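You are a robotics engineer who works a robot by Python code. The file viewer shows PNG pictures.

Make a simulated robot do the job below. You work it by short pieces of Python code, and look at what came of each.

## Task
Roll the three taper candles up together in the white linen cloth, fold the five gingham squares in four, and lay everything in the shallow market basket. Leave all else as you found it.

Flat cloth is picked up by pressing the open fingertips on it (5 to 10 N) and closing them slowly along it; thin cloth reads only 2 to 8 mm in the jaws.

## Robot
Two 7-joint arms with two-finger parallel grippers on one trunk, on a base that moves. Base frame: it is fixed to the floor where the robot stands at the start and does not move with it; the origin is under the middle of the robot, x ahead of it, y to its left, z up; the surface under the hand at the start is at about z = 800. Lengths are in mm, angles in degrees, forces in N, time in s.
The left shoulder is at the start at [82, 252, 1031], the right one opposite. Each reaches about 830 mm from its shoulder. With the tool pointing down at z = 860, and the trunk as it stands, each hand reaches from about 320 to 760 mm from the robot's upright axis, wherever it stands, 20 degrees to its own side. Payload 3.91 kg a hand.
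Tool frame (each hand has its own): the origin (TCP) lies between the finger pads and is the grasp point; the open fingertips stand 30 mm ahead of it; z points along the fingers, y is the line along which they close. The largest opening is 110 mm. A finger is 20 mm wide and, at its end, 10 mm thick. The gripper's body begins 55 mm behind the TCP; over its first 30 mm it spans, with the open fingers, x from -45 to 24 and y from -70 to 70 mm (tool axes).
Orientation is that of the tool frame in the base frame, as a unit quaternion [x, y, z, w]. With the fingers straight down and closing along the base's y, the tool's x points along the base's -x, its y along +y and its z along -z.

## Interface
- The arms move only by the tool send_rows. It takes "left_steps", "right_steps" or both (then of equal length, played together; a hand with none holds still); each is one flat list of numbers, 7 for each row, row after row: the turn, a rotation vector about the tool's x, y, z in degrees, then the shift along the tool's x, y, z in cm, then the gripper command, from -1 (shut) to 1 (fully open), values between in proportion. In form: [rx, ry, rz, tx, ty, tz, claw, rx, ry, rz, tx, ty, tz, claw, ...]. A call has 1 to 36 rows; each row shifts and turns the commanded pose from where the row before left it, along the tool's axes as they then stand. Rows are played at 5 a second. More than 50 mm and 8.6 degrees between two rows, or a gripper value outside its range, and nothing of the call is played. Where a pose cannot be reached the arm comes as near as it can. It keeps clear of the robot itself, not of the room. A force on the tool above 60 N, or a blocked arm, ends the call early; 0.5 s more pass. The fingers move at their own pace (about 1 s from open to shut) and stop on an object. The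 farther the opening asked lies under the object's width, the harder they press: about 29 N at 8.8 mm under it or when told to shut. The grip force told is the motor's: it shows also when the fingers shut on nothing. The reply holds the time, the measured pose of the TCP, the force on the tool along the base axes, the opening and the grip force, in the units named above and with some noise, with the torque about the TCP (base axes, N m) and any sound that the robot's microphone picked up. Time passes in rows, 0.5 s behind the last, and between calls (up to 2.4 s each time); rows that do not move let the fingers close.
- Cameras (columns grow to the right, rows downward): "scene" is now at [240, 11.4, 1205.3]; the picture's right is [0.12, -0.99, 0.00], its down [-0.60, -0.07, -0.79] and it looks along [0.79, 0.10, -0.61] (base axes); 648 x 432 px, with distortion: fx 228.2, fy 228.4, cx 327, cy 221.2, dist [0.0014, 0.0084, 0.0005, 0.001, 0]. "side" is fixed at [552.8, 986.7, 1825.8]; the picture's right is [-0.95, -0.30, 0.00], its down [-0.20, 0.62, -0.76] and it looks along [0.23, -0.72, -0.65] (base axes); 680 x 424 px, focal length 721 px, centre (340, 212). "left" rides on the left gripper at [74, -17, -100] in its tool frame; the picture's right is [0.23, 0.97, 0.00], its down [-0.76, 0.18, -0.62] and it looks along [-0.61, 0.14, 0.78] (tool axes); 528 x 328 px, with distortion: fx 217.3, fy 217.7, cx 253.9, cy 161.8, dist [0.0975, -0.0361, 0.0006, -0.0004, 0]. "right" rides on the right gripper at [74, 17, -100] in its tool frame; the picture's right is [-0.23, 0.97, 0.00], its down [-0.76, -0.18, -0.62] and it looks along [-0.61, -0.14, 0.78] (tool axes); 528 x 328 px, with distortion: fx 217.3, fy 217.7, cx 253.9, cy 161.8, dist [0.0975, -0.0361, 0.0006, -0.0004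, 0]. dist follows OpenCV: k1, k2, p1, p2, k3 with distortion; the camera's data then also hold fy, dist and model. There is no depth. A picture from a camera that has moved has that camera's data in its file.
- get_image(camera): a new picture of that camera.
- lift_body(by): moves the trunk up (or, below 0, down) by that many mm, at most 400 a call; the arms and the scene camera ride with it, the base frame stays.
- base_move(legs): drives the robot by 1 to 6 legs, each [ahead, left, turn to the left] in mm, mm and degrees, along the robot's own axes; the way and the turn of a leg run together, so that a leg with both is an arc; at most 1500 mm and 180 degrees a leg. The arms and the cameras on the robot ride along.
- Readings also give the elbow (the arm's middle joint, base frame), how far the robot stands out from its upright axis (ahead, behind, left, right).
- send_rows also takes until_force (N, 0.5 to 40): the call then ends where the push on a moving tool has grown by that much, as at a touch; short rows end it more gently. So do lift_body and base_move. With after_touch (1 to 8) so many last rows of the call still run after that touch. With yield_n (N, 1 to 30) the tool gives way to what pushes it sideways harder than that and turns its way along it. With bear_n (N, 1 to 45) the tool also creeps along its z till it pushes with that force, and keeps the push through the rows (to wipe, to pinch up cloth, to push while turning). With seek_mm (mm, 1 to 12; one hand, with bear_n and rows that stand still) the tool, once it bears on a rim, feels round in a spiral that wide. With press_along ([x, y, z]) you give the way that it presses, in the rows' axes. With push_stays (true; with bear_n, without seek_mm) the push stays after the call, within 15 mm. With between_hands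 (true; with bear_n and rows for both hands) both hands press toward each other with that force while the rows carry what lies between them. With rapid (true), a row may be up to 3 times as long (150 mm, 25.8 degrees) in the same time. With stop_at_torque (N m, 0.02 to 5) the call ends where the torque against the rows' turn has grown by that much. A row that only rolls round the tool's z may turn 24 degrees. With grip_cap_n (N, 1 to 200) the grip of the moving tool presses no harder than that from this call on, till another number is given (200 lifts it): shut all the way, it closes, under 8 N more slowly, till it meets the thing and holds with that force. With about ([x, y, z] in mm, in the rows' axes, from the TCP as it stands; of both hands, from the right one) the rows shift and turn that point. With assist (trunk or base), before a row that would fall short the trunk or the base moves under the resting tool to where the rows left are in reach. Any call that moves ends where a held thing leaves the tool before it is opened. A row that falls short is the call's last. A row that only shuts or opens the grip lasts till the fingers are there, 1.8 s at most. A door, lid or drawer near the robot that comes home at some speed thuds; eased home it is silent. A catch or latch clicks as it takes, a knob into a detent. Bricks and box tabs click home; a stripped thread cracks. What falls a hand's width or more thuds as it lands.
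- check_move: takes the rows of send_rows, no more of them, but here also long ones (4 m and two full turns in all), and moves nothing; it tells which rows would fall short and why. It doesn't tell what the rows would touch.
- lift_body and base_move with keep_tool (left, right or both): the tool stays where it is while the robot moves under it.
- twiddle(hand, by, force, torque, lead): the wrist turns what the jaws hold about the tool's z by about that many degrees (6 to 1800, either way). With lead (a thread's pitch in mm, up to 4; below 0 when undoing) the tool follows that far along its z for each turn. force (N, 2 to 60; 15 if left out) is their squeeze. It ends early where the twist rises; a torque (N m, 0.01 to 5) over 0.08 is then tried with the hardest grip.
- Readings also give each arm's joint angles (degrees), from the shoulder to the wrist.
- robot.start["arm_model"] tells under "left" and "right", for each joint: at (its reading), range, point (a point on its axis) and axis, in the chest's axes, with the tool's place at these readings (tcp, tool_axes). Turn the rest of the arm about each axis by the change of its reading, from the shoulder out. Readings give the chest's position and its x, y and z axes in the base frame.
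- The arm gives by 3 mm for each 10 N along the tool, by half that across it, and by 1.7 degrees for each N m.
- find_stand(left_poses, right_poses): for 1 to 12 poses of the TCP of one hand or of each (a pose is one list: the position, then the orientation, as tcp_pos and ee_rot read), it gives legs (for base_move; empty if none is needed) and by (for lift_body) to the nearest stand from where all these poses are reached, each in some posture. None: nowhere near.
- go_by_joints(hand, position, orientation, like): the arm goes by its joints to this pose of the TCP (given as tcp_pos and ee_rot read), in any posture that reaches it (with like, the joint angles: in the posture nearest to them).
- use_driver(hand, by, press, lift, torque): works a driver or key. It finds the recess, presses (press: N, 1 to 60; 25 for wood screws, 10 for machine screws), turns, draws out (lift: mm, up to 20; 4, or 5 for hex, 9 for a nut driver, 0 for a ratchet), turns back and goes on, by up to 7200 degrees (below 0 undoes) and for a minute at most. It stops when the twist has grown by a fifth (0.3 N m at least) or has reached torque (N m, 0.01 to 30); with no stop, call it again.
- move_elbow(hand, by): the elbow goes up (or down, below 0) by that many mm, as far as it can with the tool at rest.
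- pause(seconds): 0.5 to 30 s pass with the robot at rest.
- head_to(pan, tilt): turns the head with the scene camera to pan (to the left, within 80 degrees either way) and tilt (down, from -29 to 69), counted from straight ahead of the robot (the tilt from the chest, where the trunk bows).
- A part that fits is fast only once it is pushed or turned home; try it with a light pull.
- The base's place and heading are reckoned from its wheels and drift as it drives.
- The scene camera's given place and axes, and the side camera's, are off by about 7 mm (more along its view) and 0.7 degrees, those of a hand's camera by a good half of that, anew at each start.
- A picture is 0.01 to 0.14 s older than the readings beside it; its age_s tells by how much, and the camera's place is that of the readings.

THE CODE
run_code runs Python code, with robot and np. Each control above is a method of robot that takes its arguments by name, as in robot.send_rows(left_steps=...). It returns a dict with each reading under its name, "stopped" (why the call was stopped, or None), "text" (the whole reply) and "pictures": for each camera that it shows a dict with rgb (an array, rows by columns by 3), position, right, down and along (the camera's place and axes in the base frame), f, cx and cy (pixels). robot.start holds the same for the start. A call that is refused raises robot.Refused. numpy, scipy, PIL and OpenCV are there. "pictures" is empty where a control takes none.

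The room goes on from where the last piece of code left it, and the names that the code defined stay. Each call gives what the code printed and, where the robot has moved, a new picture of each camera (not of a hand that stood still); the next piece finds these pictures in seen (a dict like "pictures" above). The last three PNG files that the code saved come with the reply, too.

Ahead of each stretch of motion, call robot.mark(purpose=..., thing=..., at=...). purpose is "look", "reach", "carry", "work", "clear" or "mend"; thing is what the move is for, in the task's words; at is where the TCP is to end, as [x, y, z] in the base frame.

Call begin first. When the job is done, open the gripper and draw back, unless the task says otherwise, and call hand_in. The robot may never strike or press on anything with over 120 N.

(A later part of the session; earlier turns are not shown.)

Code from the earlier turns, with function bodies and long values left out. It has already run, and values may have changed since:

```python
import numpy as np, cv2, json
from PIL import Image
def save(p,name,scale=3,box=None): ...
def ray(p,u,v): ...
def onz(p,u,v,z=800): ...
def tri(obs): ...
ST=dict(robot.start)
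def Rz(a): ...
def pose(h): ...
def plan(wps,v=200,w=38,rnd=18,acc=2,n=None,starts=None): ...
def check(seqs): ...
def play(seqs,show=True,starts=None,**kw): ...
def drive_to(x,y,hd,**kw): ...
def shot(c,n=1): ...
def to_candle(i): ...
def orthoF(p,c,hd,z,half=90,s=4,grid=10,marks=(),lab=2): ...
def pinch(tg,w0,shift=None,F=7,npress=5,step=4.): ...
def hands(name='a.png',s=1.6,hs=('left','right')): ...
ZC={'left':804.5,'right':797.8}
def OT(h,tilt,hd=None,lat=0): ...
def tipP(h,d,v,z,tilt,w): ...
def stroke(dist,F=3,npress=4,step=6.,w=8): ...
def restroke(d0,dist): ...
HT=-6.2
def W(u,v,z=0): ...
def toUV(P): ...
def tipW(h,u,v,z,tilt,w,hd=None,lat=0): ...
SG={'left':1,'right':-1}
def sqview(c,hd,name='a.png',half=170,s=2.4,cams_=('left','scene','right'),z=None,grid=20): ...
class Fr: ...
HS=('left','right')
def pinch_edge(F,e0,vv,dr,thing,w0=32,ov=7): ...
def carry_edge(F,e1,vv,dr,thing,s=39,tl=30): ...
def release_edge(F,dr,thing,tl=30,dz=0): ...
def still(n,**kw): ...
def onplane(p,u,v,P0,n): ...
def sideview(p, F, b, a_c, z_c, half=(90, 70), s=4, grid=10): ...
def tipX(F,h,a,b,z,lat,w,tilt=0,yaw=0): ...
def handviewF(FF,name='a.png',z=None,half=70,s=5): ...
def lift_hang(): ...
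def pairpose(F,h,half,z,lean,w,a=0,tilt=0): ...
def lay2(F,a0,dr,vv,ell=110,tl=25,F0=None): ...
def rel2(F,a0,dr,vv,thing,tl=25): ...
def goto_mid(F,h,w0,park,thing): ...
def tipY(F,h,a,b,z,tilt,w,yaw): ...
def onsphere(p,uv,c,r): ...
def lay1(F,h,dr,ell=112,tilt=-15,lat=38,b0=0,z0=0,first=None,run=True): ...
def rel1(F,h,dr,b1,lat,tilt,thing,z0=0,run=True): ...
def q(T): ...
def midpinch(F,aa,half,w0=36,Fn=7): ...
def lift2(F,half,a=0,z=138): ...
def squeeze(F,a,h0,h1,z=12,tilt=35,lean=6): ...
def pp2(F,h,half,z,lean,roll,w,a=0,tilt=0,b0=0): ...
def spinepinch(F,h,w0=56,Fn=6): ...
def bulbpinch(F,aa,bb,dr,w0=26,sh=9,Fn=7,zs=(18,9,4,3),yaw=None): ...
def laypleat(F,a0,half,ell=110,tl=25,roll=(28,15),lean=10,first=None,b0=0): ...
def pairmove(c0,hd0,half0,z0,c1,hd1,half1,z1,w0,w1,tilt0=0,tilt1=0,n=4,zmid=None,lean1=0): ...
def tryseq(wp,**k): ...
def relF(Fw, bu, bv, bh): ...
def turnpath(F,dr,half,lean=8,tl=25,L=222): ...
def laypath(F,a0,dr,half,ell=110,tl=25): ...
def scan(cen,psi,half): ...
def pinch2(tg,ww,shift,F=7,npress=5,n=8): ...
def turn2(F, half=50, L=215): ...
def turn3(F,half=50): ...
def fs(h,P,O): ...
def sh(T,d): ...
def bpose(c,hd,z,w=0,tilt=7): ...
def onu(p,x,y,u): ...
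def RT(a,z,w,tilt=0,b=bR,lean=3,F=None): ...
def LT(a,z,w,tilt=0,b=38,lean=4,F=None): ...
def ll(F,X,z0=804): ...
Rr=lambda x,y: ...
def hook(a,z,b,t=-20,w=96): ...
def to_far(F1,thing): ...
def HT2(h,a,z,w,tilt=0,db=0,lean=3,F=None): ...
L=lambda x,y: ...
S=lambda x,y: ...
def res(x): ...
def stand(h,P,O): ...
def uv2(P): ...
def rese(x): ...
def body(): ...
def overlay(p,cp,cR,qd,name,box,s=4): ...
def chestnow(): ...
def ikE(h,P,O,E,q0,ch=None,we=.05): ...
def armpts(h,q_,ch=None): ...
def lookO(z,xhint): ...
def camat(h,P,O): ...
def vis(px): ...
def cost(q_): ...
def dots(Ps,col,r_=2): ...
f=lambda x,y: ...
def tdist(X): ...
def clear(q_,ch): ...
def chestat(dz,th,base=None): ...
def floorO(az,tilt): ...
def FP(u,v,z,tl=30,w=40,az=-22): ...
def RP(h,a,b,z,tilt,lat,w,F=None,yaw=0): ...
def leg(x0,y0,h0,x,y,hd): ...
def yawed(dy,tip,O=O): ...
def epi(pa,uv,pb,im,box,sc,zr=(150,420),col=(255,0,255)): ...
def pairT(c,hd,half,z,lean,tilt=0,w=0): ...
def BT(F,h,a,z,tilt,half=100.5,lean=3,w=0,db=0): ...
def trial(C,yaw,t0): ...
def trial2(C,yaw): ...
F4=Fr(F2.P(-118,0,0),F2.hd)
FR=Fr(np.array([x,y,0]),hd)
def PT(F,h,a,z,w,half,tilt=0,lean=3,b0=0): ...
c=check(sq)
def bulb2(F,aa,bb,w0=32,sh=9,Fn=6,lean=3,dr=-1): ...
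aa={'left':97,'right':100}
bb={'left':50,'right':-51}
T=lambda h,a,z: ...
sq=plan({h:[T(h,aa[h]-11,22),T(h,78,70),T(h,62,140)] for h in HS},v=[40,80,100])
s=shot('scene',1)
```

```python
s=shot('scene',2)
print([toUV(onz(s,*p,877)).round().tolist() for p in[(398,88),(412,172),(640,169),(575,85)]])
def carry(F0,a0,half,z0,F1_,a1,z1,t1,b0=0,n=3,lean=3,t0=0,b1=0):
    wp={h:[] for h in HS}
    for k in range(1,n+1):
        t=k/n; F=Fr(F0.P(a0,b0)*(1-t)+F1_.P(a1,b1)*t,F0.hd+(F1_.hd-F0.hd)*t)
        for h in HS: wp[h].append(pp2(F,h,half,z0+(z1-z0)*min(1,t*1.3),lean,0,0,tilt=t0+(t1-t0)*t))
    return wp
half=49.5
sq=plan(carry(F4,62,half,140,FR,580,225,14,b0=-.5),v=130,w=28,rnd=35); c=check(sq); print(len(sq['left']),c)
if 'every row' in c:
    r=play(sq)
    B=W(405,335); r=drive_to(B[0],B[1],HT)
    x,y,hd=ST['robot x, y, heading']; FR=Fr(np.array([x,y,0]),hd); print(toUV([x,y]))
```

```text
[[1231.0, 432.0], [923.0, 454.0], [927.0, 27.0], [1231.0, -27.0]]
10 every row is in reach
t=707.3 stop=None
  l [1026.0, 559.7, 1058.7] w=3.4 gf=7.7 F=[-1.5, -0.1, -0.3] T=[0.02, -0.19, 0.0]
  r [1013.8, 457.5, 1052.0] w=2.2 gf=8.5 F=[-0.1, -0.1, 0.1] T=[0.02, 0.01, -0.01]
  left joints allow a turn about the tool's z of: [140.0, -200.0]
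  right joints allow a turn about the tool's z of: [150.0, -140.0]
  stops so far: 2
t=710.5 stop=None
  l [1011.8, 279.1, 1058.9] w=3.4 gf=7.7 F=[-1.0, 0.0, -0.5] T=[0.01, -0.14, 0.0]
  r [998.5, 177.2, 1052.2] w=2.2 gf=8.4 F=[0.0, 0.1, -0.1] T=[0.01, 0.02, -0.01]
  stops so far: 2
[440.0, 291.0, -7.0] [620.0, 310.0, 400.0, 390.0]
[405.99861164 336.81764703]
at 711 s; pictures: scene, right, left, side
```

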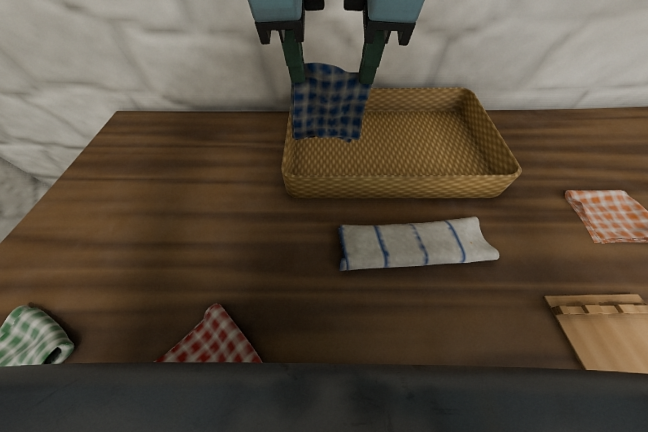

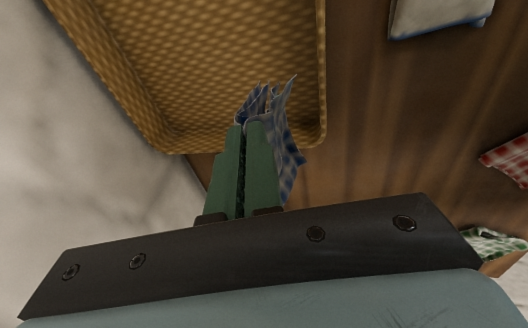

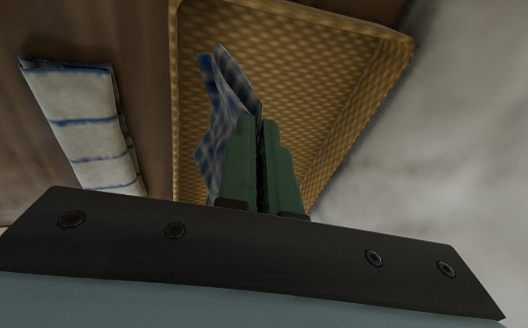

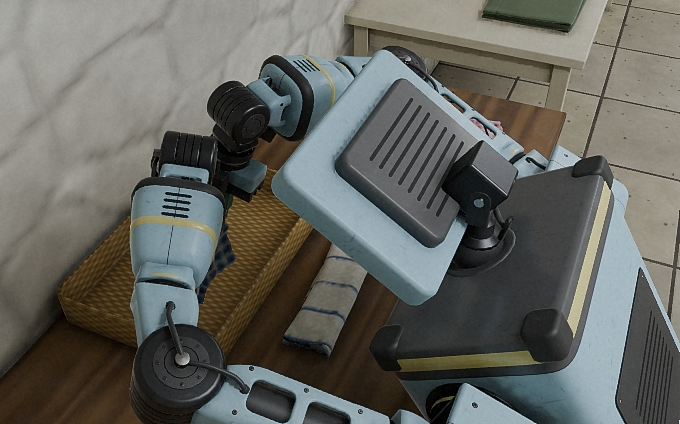

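```python
ps=sqview(W(1090,200),HT,'a.png',half=(200,280),s=1.15,z={'left':804+74,'right':798+74,'scene':803+74},grid=20)
Image.fromarray(np.hstack([orthoF(ps[k],W(1090,200),HT,zz,(200,280),1.7,20,lab=2) for k,zz in(('left',878),('scene',877))])).save('a.png')
Image.fromarray(np.hstack([orthoF(ps[k],W(1090,200),HT,zz,(200,280),1.7,20,lab=2) for k,zz in(('right',872),('scene',810))])).save('b.png')
```

```text
at 711 s; pictures: a.png, b.png
```

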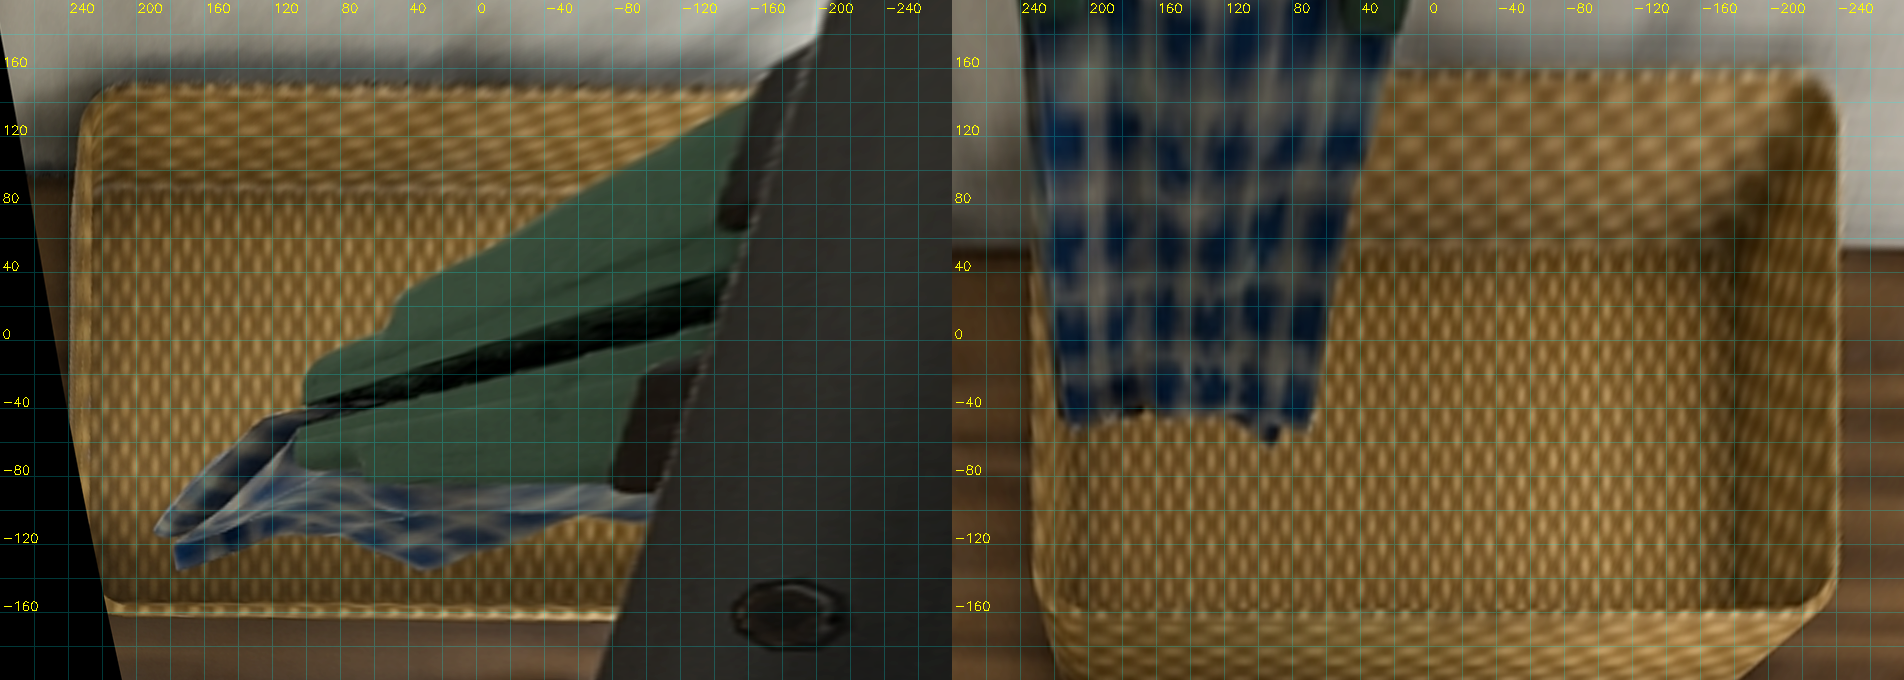

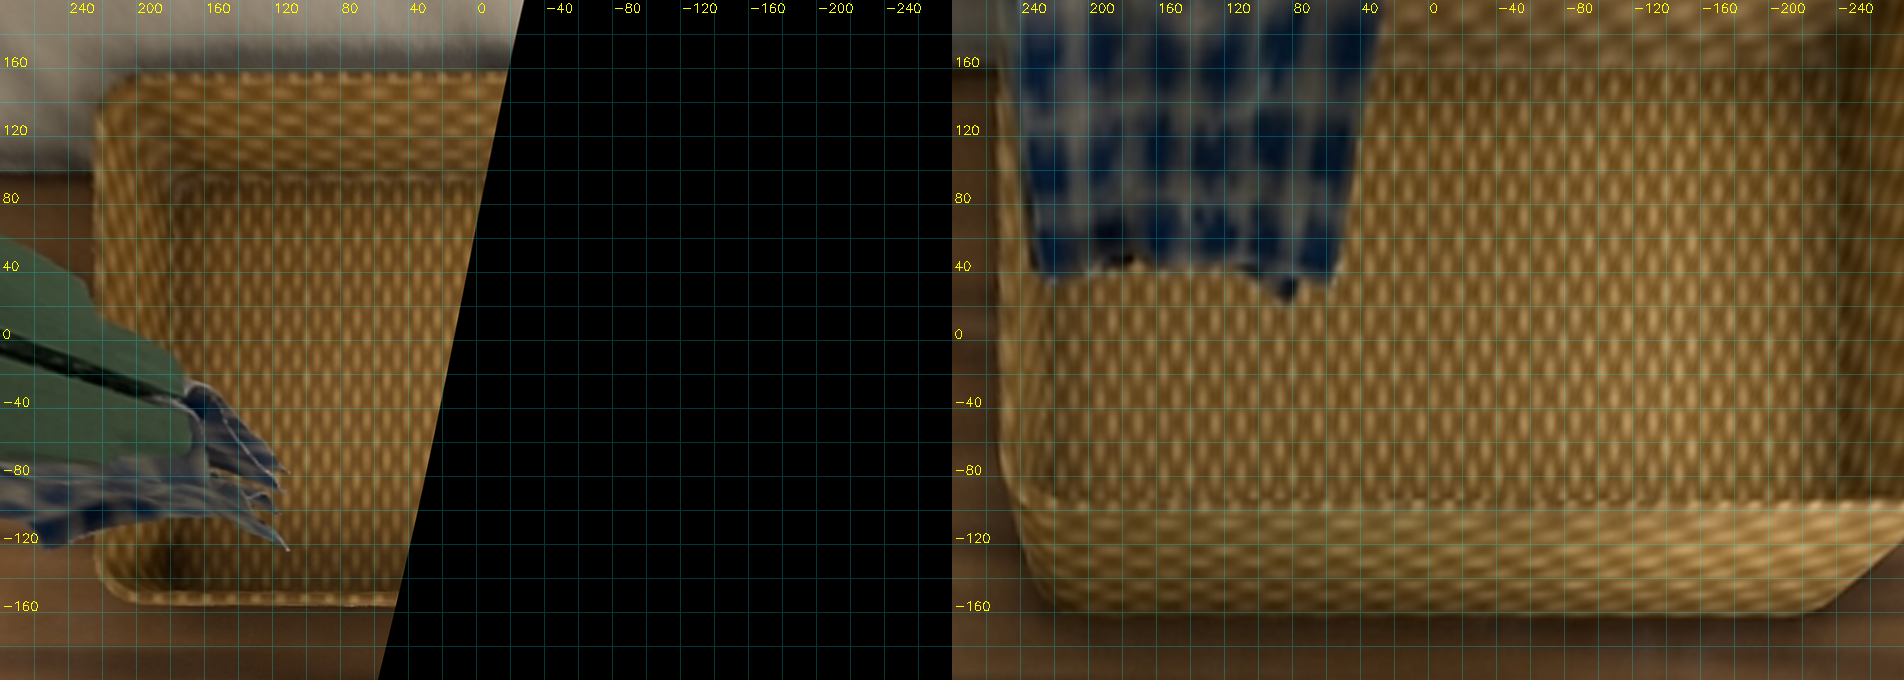

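```python
s=ps['scene']
def hanglen(s,px,F,a):
    o,d=ray(s,*px); t=(a-(o-F.c)@F.eu)/(d@F.eu); return ll(F,o+d*t,802)
for px in[(296,138),(330,137),(352,141)]: print(hanglen(s,px,FR,575),hanglen(s,px,FR,585))
X,e=tri([(s,295,139),(ps['left'],198,54)]); print(ll(FR,X,803),e)
X,e=tri([(s,352,142),(ps['right'],297,75)]); print(ll(FR,X,800),e)
FB=Fr(W(0,0),HT)
def BK(h,u,v,z,t,w,half,roll=0,lean=3,F=None):
    F=F or FB; O=OT(h,t,F.hd,lat=-lean*SG[h]+roll); return (F.P(u,v+half*SG[h],ZC[h]+z)-O[:,2]*30,O,w)
def laypts(uh,ell,t0,t1,fl=6):
    return [(uh-a,fl+z,t0+(t1-t0)*k) for a,z,k in[(0,ell+14,0),(30,ell-4,.15),(52,ell-24,.3),(84,ell-56,.58),(112,24,.86),(128,12,1)]]
pts=[(1120,190,30),(1205,150,38)]+laypts(1215,100,39,16)
sq=plan({h:[BK(h,u,352,z,t,0,half,roll=3) for u,z,t in pts] for h in HS},v=120); print(len(sq['left']),check(sq))
```

```text
[575.   69.3 121.3] [585.   71.1 113.6]
[575.    4.9 124. ] [585.    4.9 116.3]
[575.  -37.3 115.2] [585.  -38.4 107.3]
[545.4  66.6 140.6] [0.6374277242304102, 0.637427724230414]
[553.8 -38.  129.3] [3.416127996820011, 3.4161279968200944]
19 every row is in reach
at 711 s; pictures: scene, side
```

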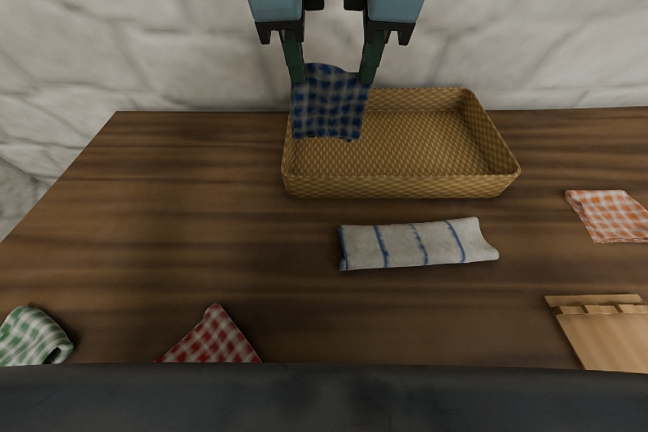

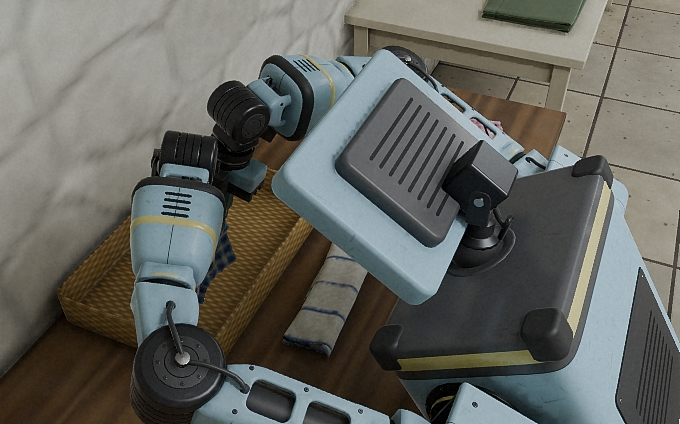

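```python
pts=[(1120,185,30),(1216,128,40)]
robot.mark(purpose='carry',thing='blue gingham square (folded), into the basket',at=BK('right',1087,352,18,16,0,half)[0].round().tolist())
sq=plan({h:[BK(h,u,352,z,t,0,half,roll=3) for u,z,t in pts] for h in HS},v=[130,100],rnd=30); c=check(sq); print(len(sq['left']),c)
if 'every row' in c: r=play(sq)
hands('a.png',1.7)
```

```text
13 every row is in reach
t=714.2 stop=None
  l [1233.4, 269.9, 955.5] w=3.4 gf=7.5 F=[-1.1, -0.4, -0.3] T=[0.04, -0.11, 0.04]
  r [1222.6, 168.4, 948.4] w=2.2 gf=8.0 F=[0.0, 0.0, 0.1] T=[0.03, 0.02, -0.01]
  left joints allow a turn about the tool's z of: [120.0, -220.0]
  right joints allow a turn about the tool's z of: [140.0, -120.0]
  stops so far: 2
at 715 s; pictures: scene, right, left, side, a.png
```

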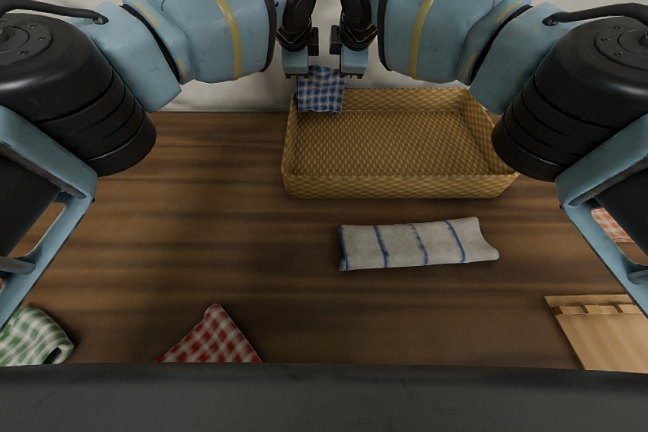

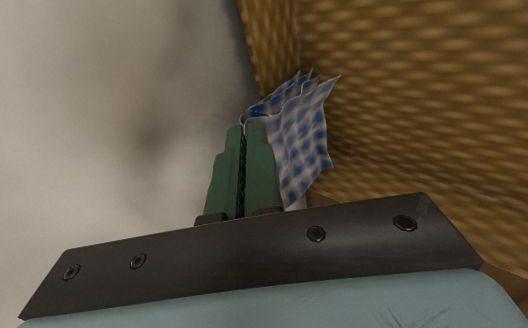

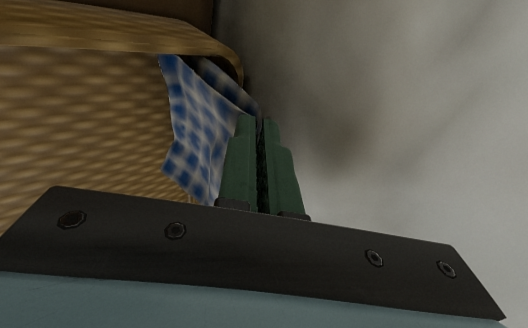

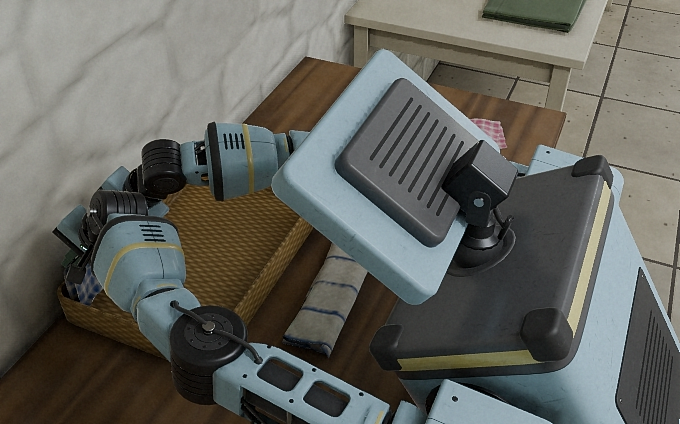

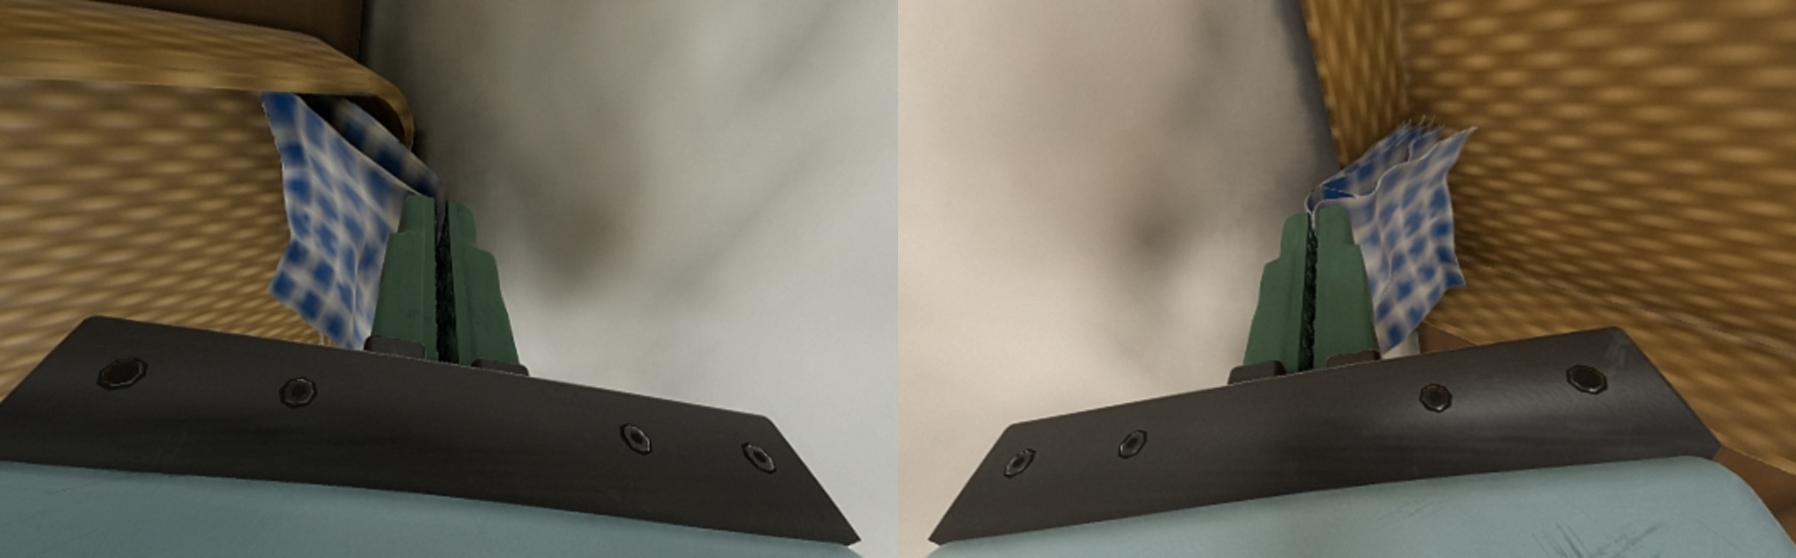

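```python
def laypts(uh,ell,t0,t1,fl=6,L=128):
    return [(uh-a*L/128,fl+z,t0+(t1-t0)*k) for a,z,k in[(2,ell+5,0),(36,ell-7,.15),(57,ell-25,.3),(86,ell-53,.58),(113,23,.86),(128,12,1)]]
pts=laypts(1216,95,40,17,L=126)
sq=plan({h:[BK(h,u,350,z,t,0,half,roll=3) for u,z,t in pts] for h in HS},v=[50,100,100,90,80,50]); c=check(sq); print(len(sq['left']),c)
if 'every row' in c: r=play(sq)
hands('a.png',1.7)
```

```text
12 every row is in reach
t=718.2 stop=None
  l [1117.4, 279.3, 851.7] w=3.4 gf=7.9 F=[-1.1, -0.4, -0.1] T=[0.03, -0.17, 0.01]
  r [1107.1, 178.9, 844.3] w=2.2 gf=8.2 F=[0.2, 0.2, 0.1] T=[0.0, 0.03, -0.01]
  left joints allow a turn about the tool's z of: [130.0, -210.0]
  right joints allow a turn about the tool's z of: [140.0, -130.0]
  stops so far: 2
at 718 s; pictures: scene, right, left, side, a.png
```

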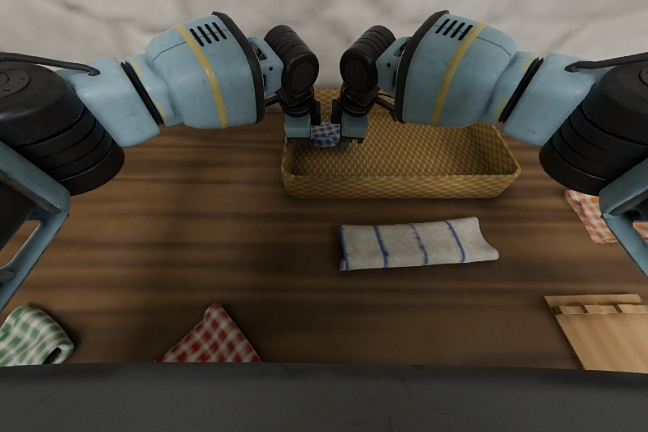

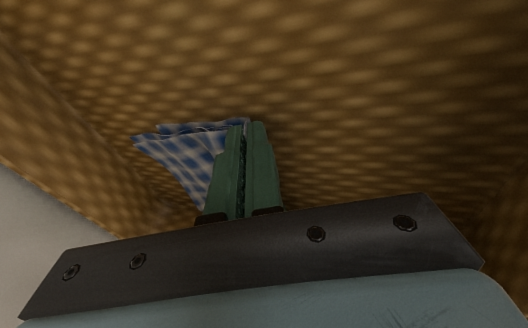

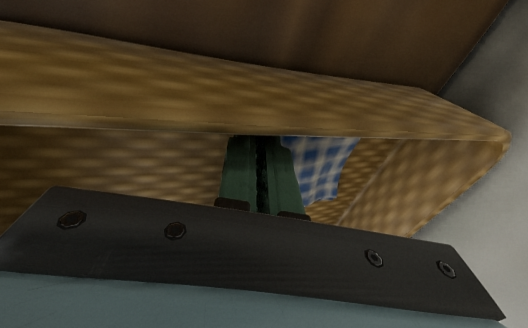

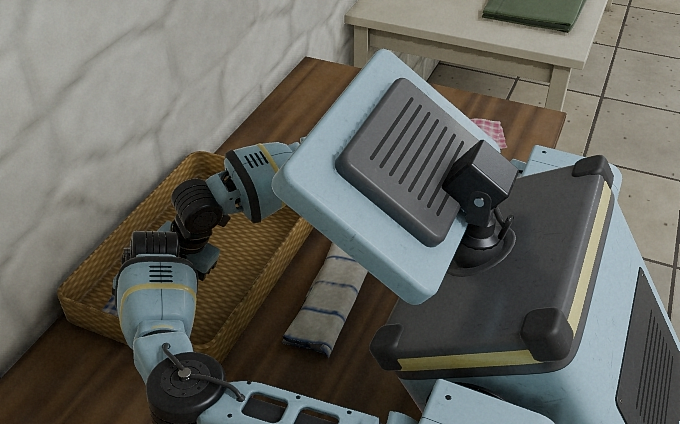

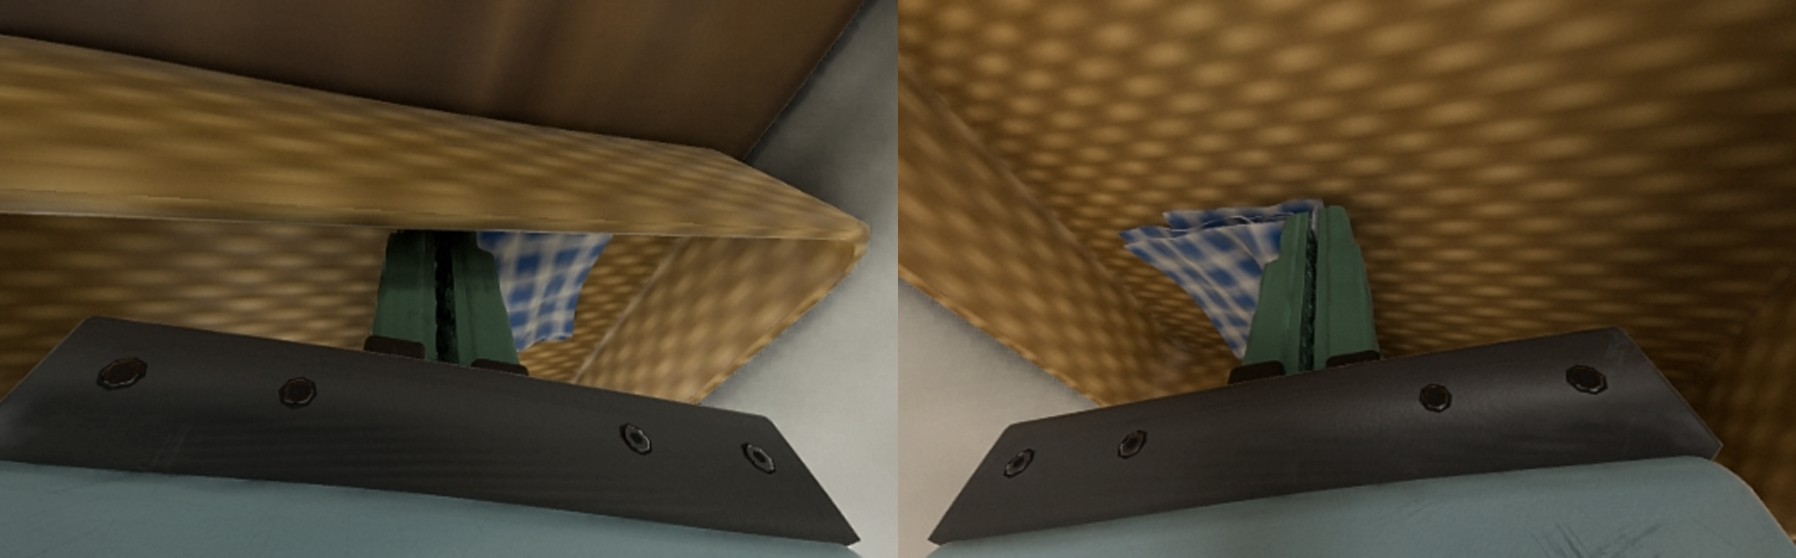

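```python
def relB(u,v,t1,half,roll,thing,fl=6,zup=120,F=None):
    rel=[(1,14,14),(4,16,24),(9,22,28),(13,34,30),(13,52,30),(12,80,30),(16,zup,30)]
    sq={h:[BK(h,u-a,v,fl+z,t1,w,half+(1 if k>3 else 0),roll=roll*(1 if k<5 else 0),F=F) for k,(a,z,w) in enumerate(rel)] for h in HS}
    robot.mark(purpose='clear',thing=thing,at=sq['right'][-1][0].round().tolist())
    c=check(sq)
    if 'every row' not in c: print(c); return
    return play(sq)
r=relB(1090,350,17,half,3,'blue gingham square')
ps=sqview(W(1130,340),HT,'a.png',half=(130,110),s=2.9,z={'left':812,'right':806,'scene':811})
```

```text
t=720.1 stop=None
  l [1103.0, 285.7, 958.9] w=30.9 gf=0.1 F=[-0.5, 0.3, -0.4] T=[-0.03, -0.06, -0.01]
  r [1092.2, 181.4, 952.3] w=28.5 gf=0.1 F=[0.3, 0.2, -0.1] T=[-0.01, 0.05, -0.01]
  left joints allow a turn about the tool's z of: [130.0, -210.0]
  right joints allow a turn about the tool's z of: [150.0, -130.0]
  stops so far: 2
at 720 s; pictures: scene, right, left, side, a.png
```

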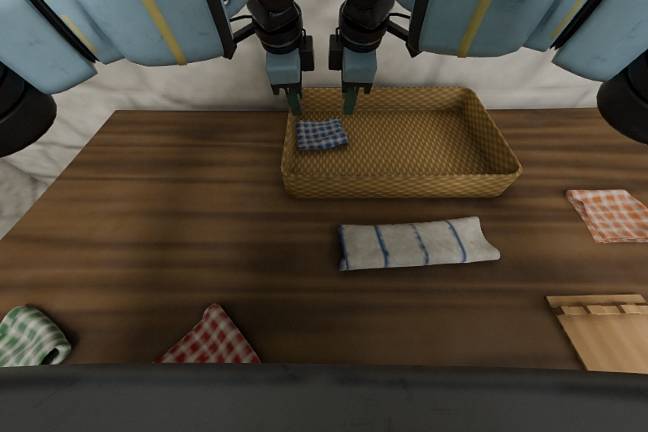

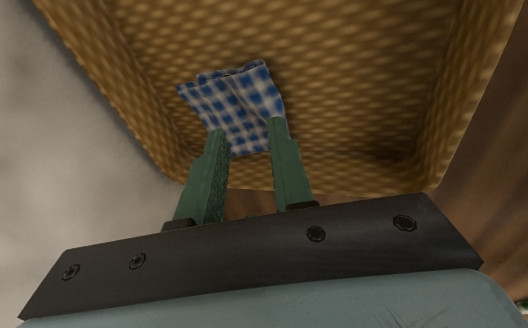

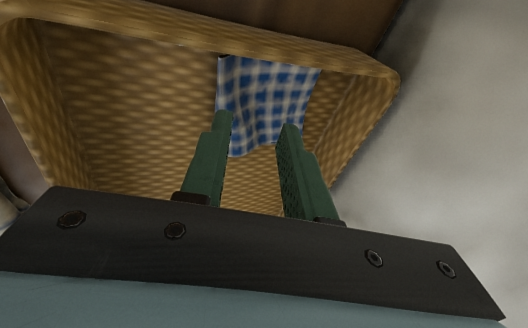

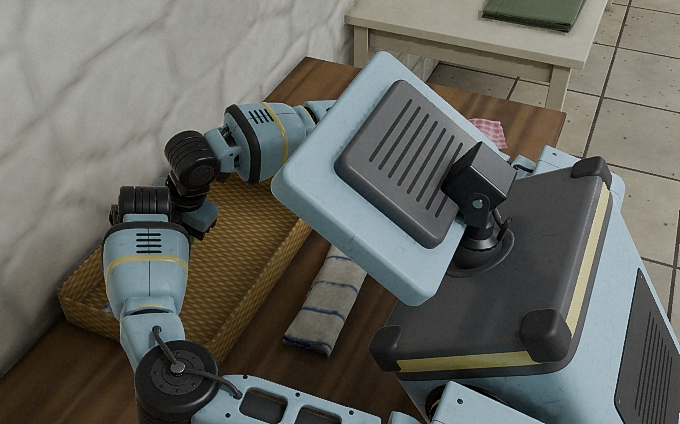

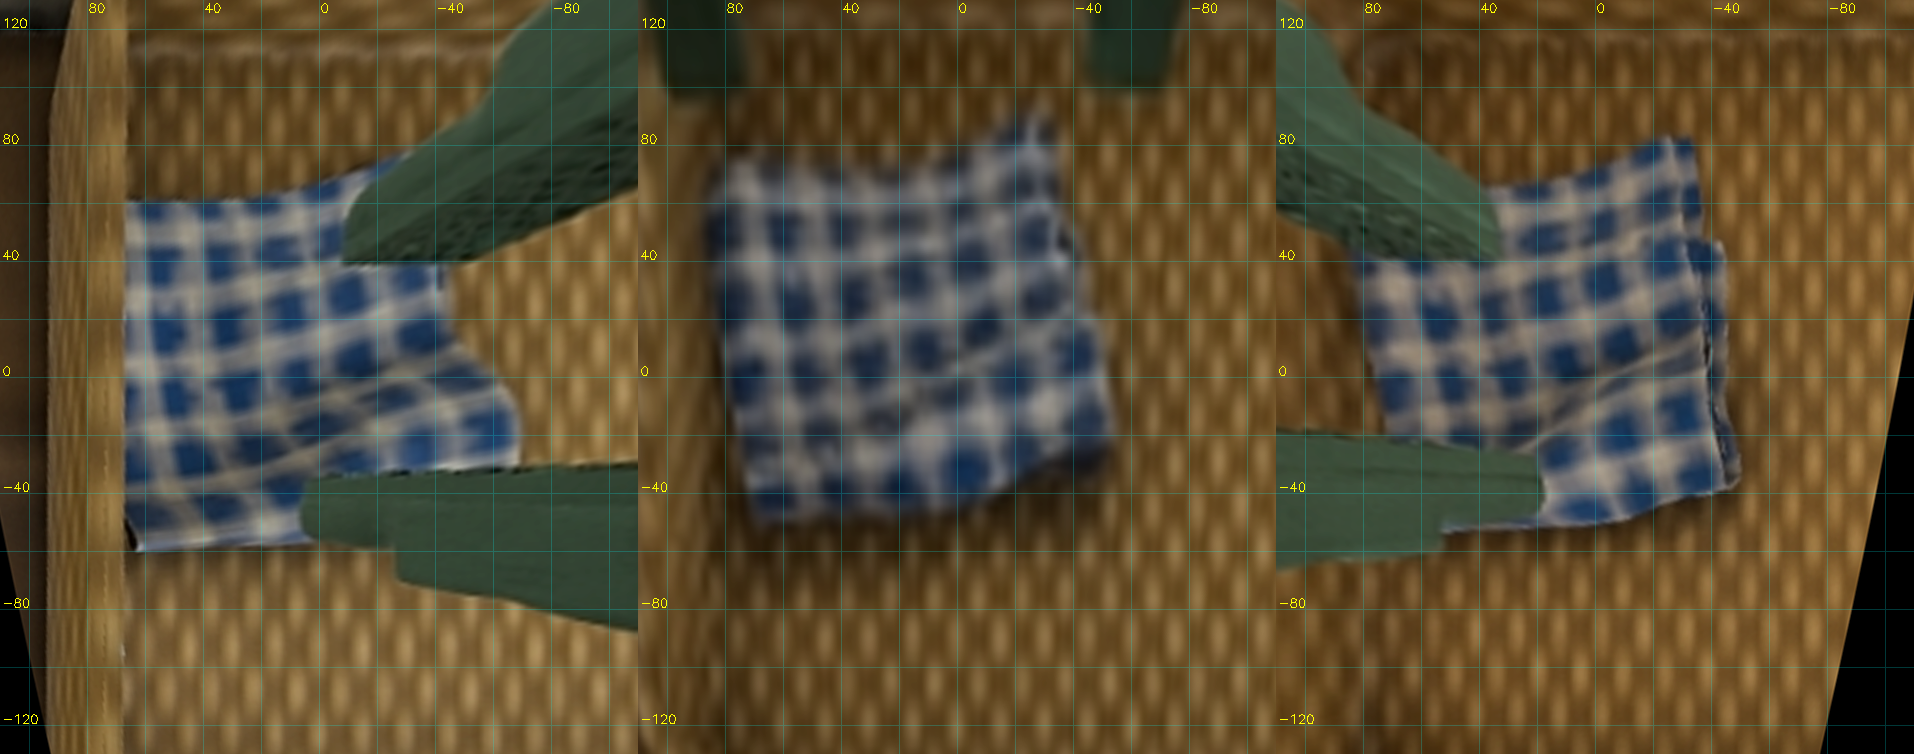

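```python
rr=shot('right',8); im=np.clip(rr['rgb'].astype(float)*1.6,0,255).astype(np.uint8)
save(im,'a.png',12,(165,45,295,125))
```

```text
at 720 s; pictures: a.png
```

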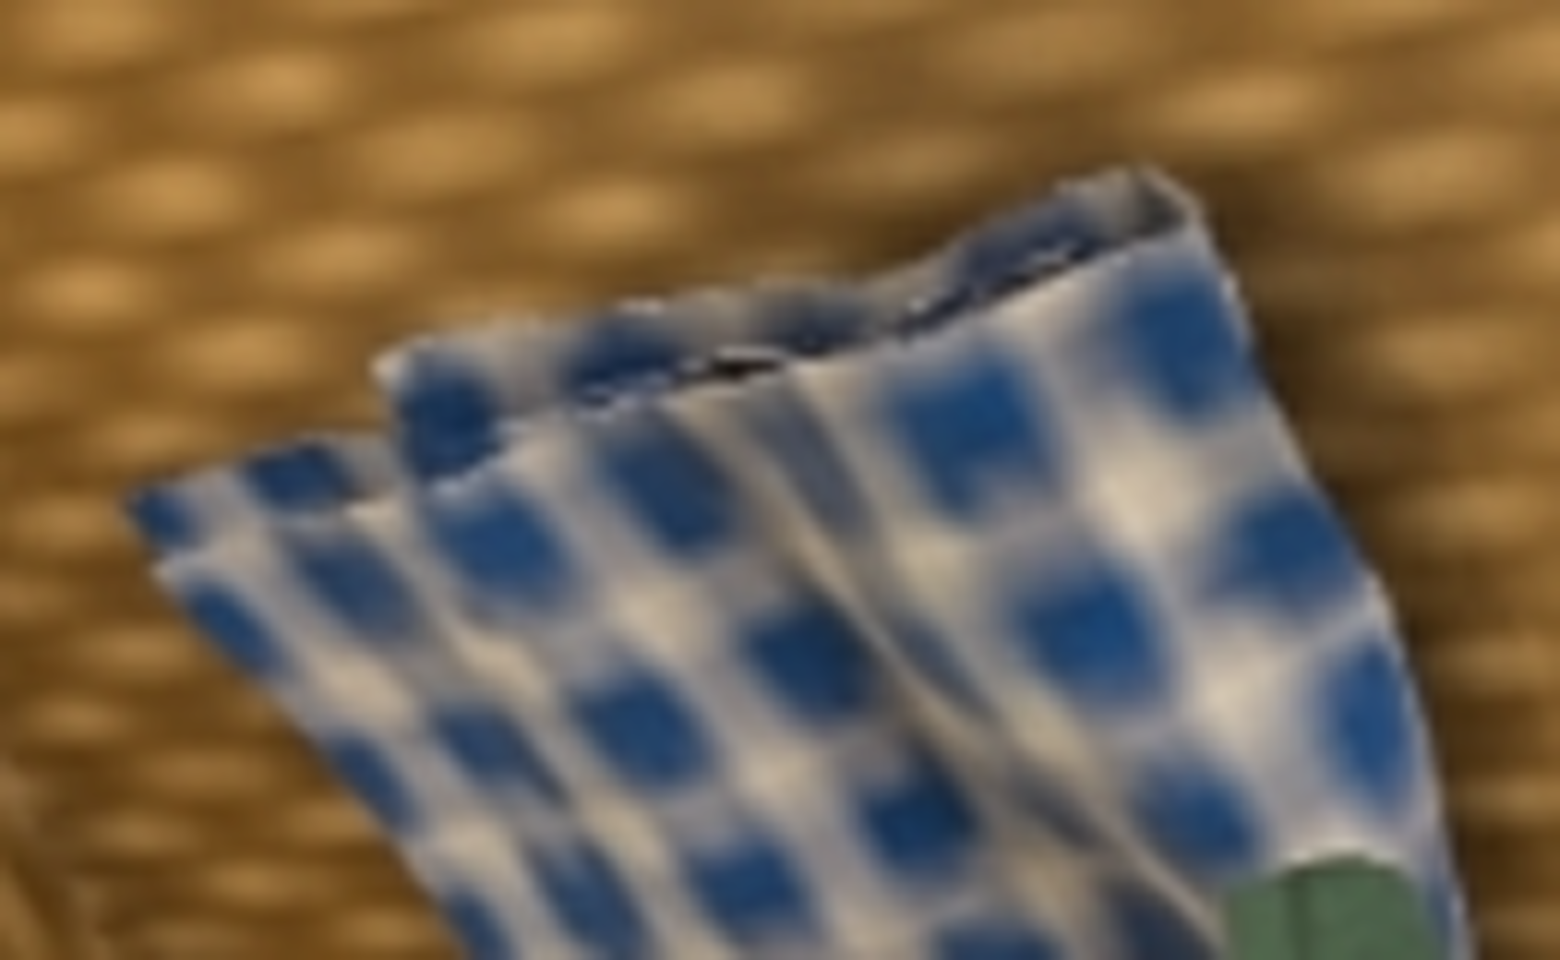

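```python
def hover(D,b,yaw,z,half=54,w=30,n=3):
    """pair of hands from where they are to a robot-relative hover"""
    tips={h:pose(h)[0]+pose(h)[1][:,2]*30 for h in HS}; c0=(tips['left']+tips['right'])/2; d=tips['left']-tips['right']
    hd0=np.degrees(np.arctan2(d[1],d[0]))-90; h0=np.linalg.norm(d[:2])/2; z0=c0[2]-801.3
    zt=pose('right')[1][:,2]; t0=np.degrees(np.arctan2(zt@Rz(hd0)[:,0],-zt[2]))
    wp={h:[] for h in HS}
    for k in range(1,n+1):
        t=k/n; F=Fr(c0*(1-t)+FR.P(D,b)*t,hd0+(FR.hd+yaw-hd0)*t)
        for h in HS: wp[h].append(pp2(F,h,h0+(half-h0)*t,z0+(z-z0)*min(1,2*t),3.5,0,w,tilt=t0*(1-t)))
    sq=plan(wp,v=190,w=38,rnd=25); c=check(sq)
    if 'every row' not in c: print(c); return None
    return play(sq,show=False)
def go(u,v,hd=HT):
    global FR
    B=W(u,v); r=drive_to(B[0],B[1],hd); x,y,h_=ST['robot x, y, heading']; FR=Fr(np.array([x,y,0]),h_); print(toUV([x,y]).round(),h_); return r
robot.mark(purpose='reach',thing='red gingham square (folded)',at=W(640,435,835).round().tolist())
if hover(420,-10,-42,125):
    go(245,490)
    ps=sqview(W(625,513),HT-42,'a.png',half=(100,100),s=3.2,z={'left':812,'right':806,'scene':811})
```

```text
t=725.0 stop=None
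  l [750.4, 442.3, 958.8] w=30.9 gf=0.1 F=[-0.9, -0.2, -0.3] T=[0.02, -0.12, -0.01]
  r [667.4, 368.7, 952.6] w=28.5 gf=0.1 F=[0.5, -0.1, -0.3] T=[0.0, 0.07, 0.0]
  stops so far: 2
[289.9, 465.3, -6.1] [520.0, 310.0, 390.0, 430.0]
[238. 494.] -6.1
at 725 s; pictures: scene, right, left, side, a.png
```

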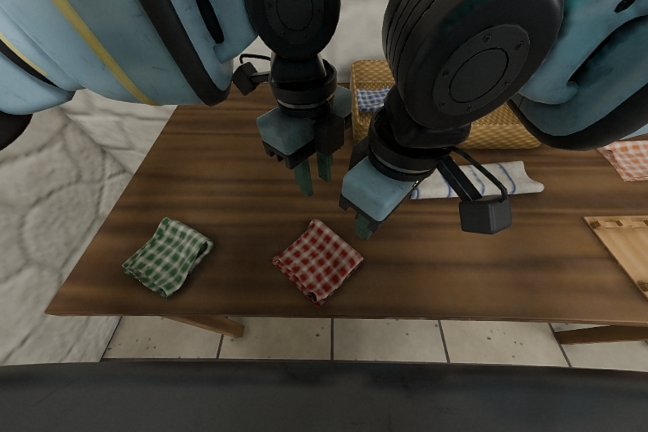

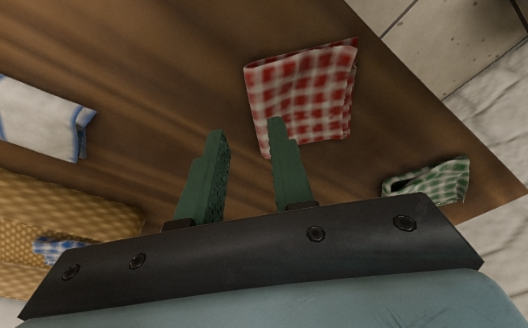

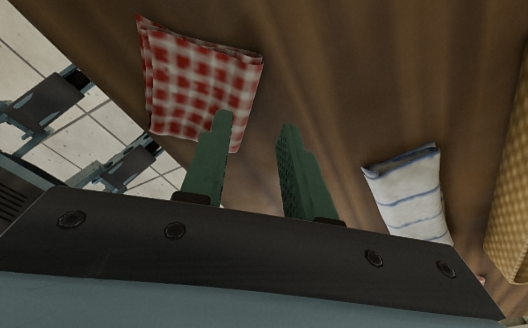

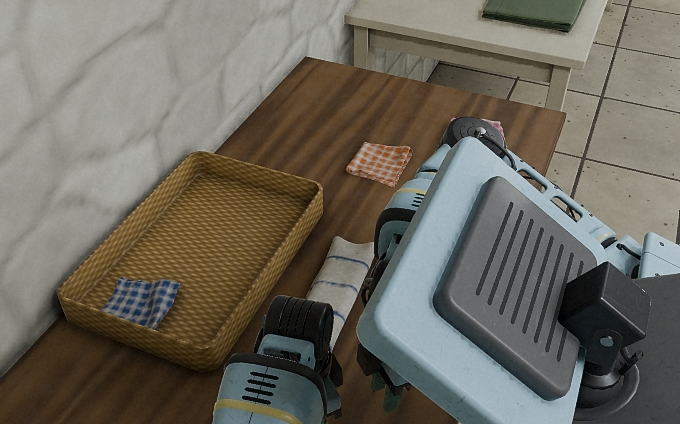

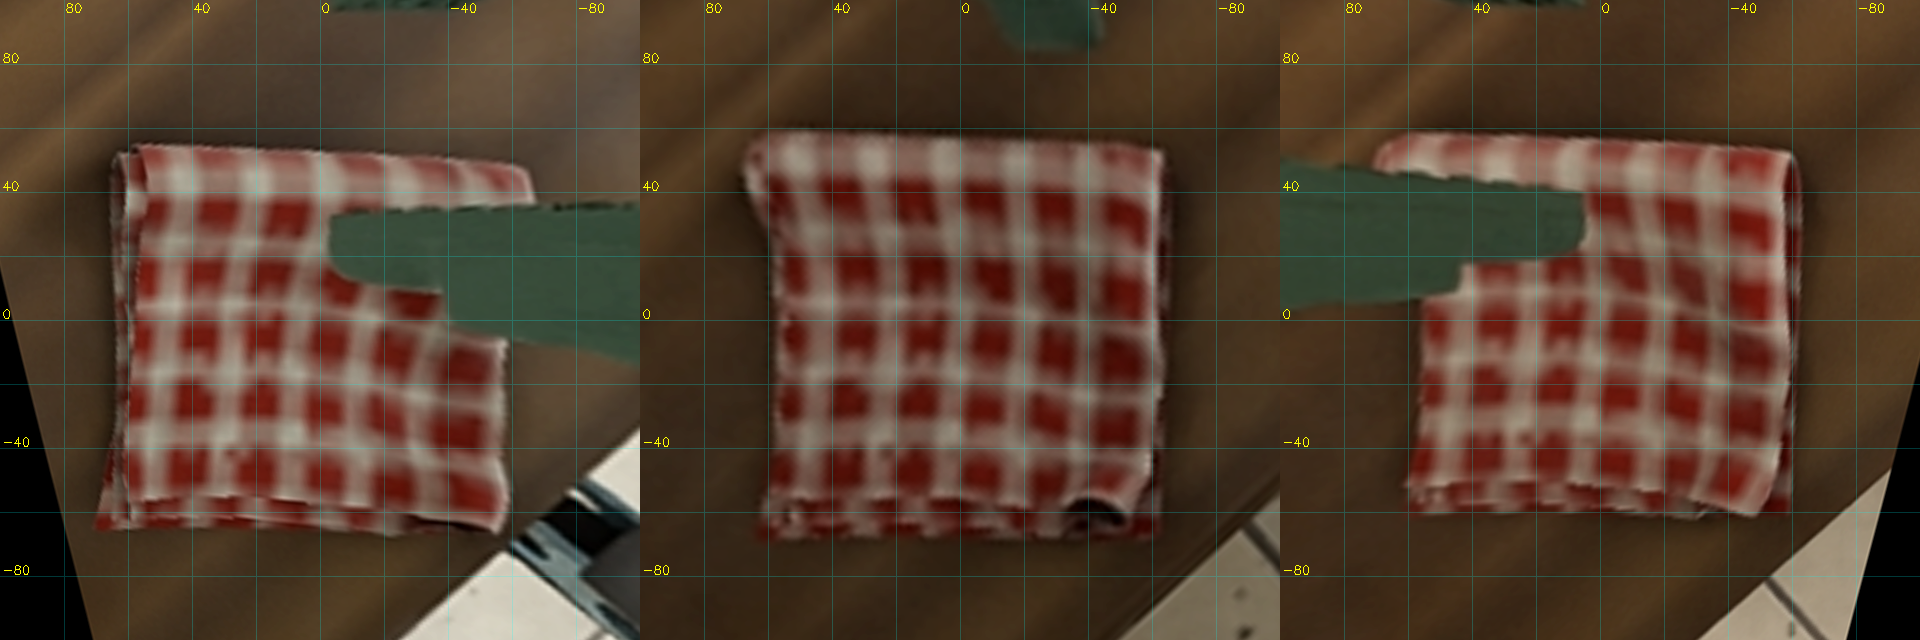

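```python
def pickP(F,nose,bb,thing,w0=30,sh=18,Fn=6):
    aa={h:nose[h]+3-w0/2 for h in HS}
    T=lambda h,z: pp2(F,h,0,z,3,0,w0,a=aa[h],b0=bb[h])
    robot.mark(purpose='reach',thing=thing,at=T('right',5)[0].round().tolist())
    sq=plan({h:[T(h,45),T(h,18),T(h,5)] for h in HS},v=[150,90,45]); c=check(sq)
    if 'every row' not in c: print(c); return None
    play(sq,show=False)
    pinch({h:T(h,5)[:2] for h in HS},w0,shift={h:-F.eu*sh for h in HS},F=Fn,npress=5)
    return {h:aa[h]-sh for h in HS}
def liftP(F,ap,bb,z=140):
    am=(ap['left']+ap['right'])/2
    T=lambda h,a,z: pp2(F,h,0,z,3,0,0,a=a,b0=bb[h]-SG[h]*1)
    sq=plan({h:[T(h,ap[h]-2,22),T(h,am-12,70),T(h,am-28,z)] for h in HS},v=[40,80,100]); c=check(sq)
    if 'every row' not in c: print(c); return None
    play(sq); return am-28
FP_=Fr(W(625,513),HT-42); bb={'left':51,'right':-51}
ap=pickP(FP_,{'left':55,'right':53},bb,'red gingham square (folded)')
hands('a.png',1.7)
```

```text
t=731.4 stop=None
  l [731.3, 457.3, 836.8] w=10.9 gf=23.5 F=[-1.8, -3.0, 5.7] T=[0.0, -0.11, -0.01]
  r [653.9, 390.8, 829.1] w=3.5 gf=4.9 F=[3.4, 0.4, 6.6] T=[0.07, -0.06, -0.01]
  left_mean force: [-1.67, -3.11, 6.83]
  right_mean force: [3.19, 0.4, 6.14]
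  left joints allow a turn about the tool's z of: [120.0, -220.0]
  right joints allow a turn about the tool's z of: [120.0, -220.0]
  stops so far: 2
at 731 s; pictures: scene, right, left, side, a.png
```

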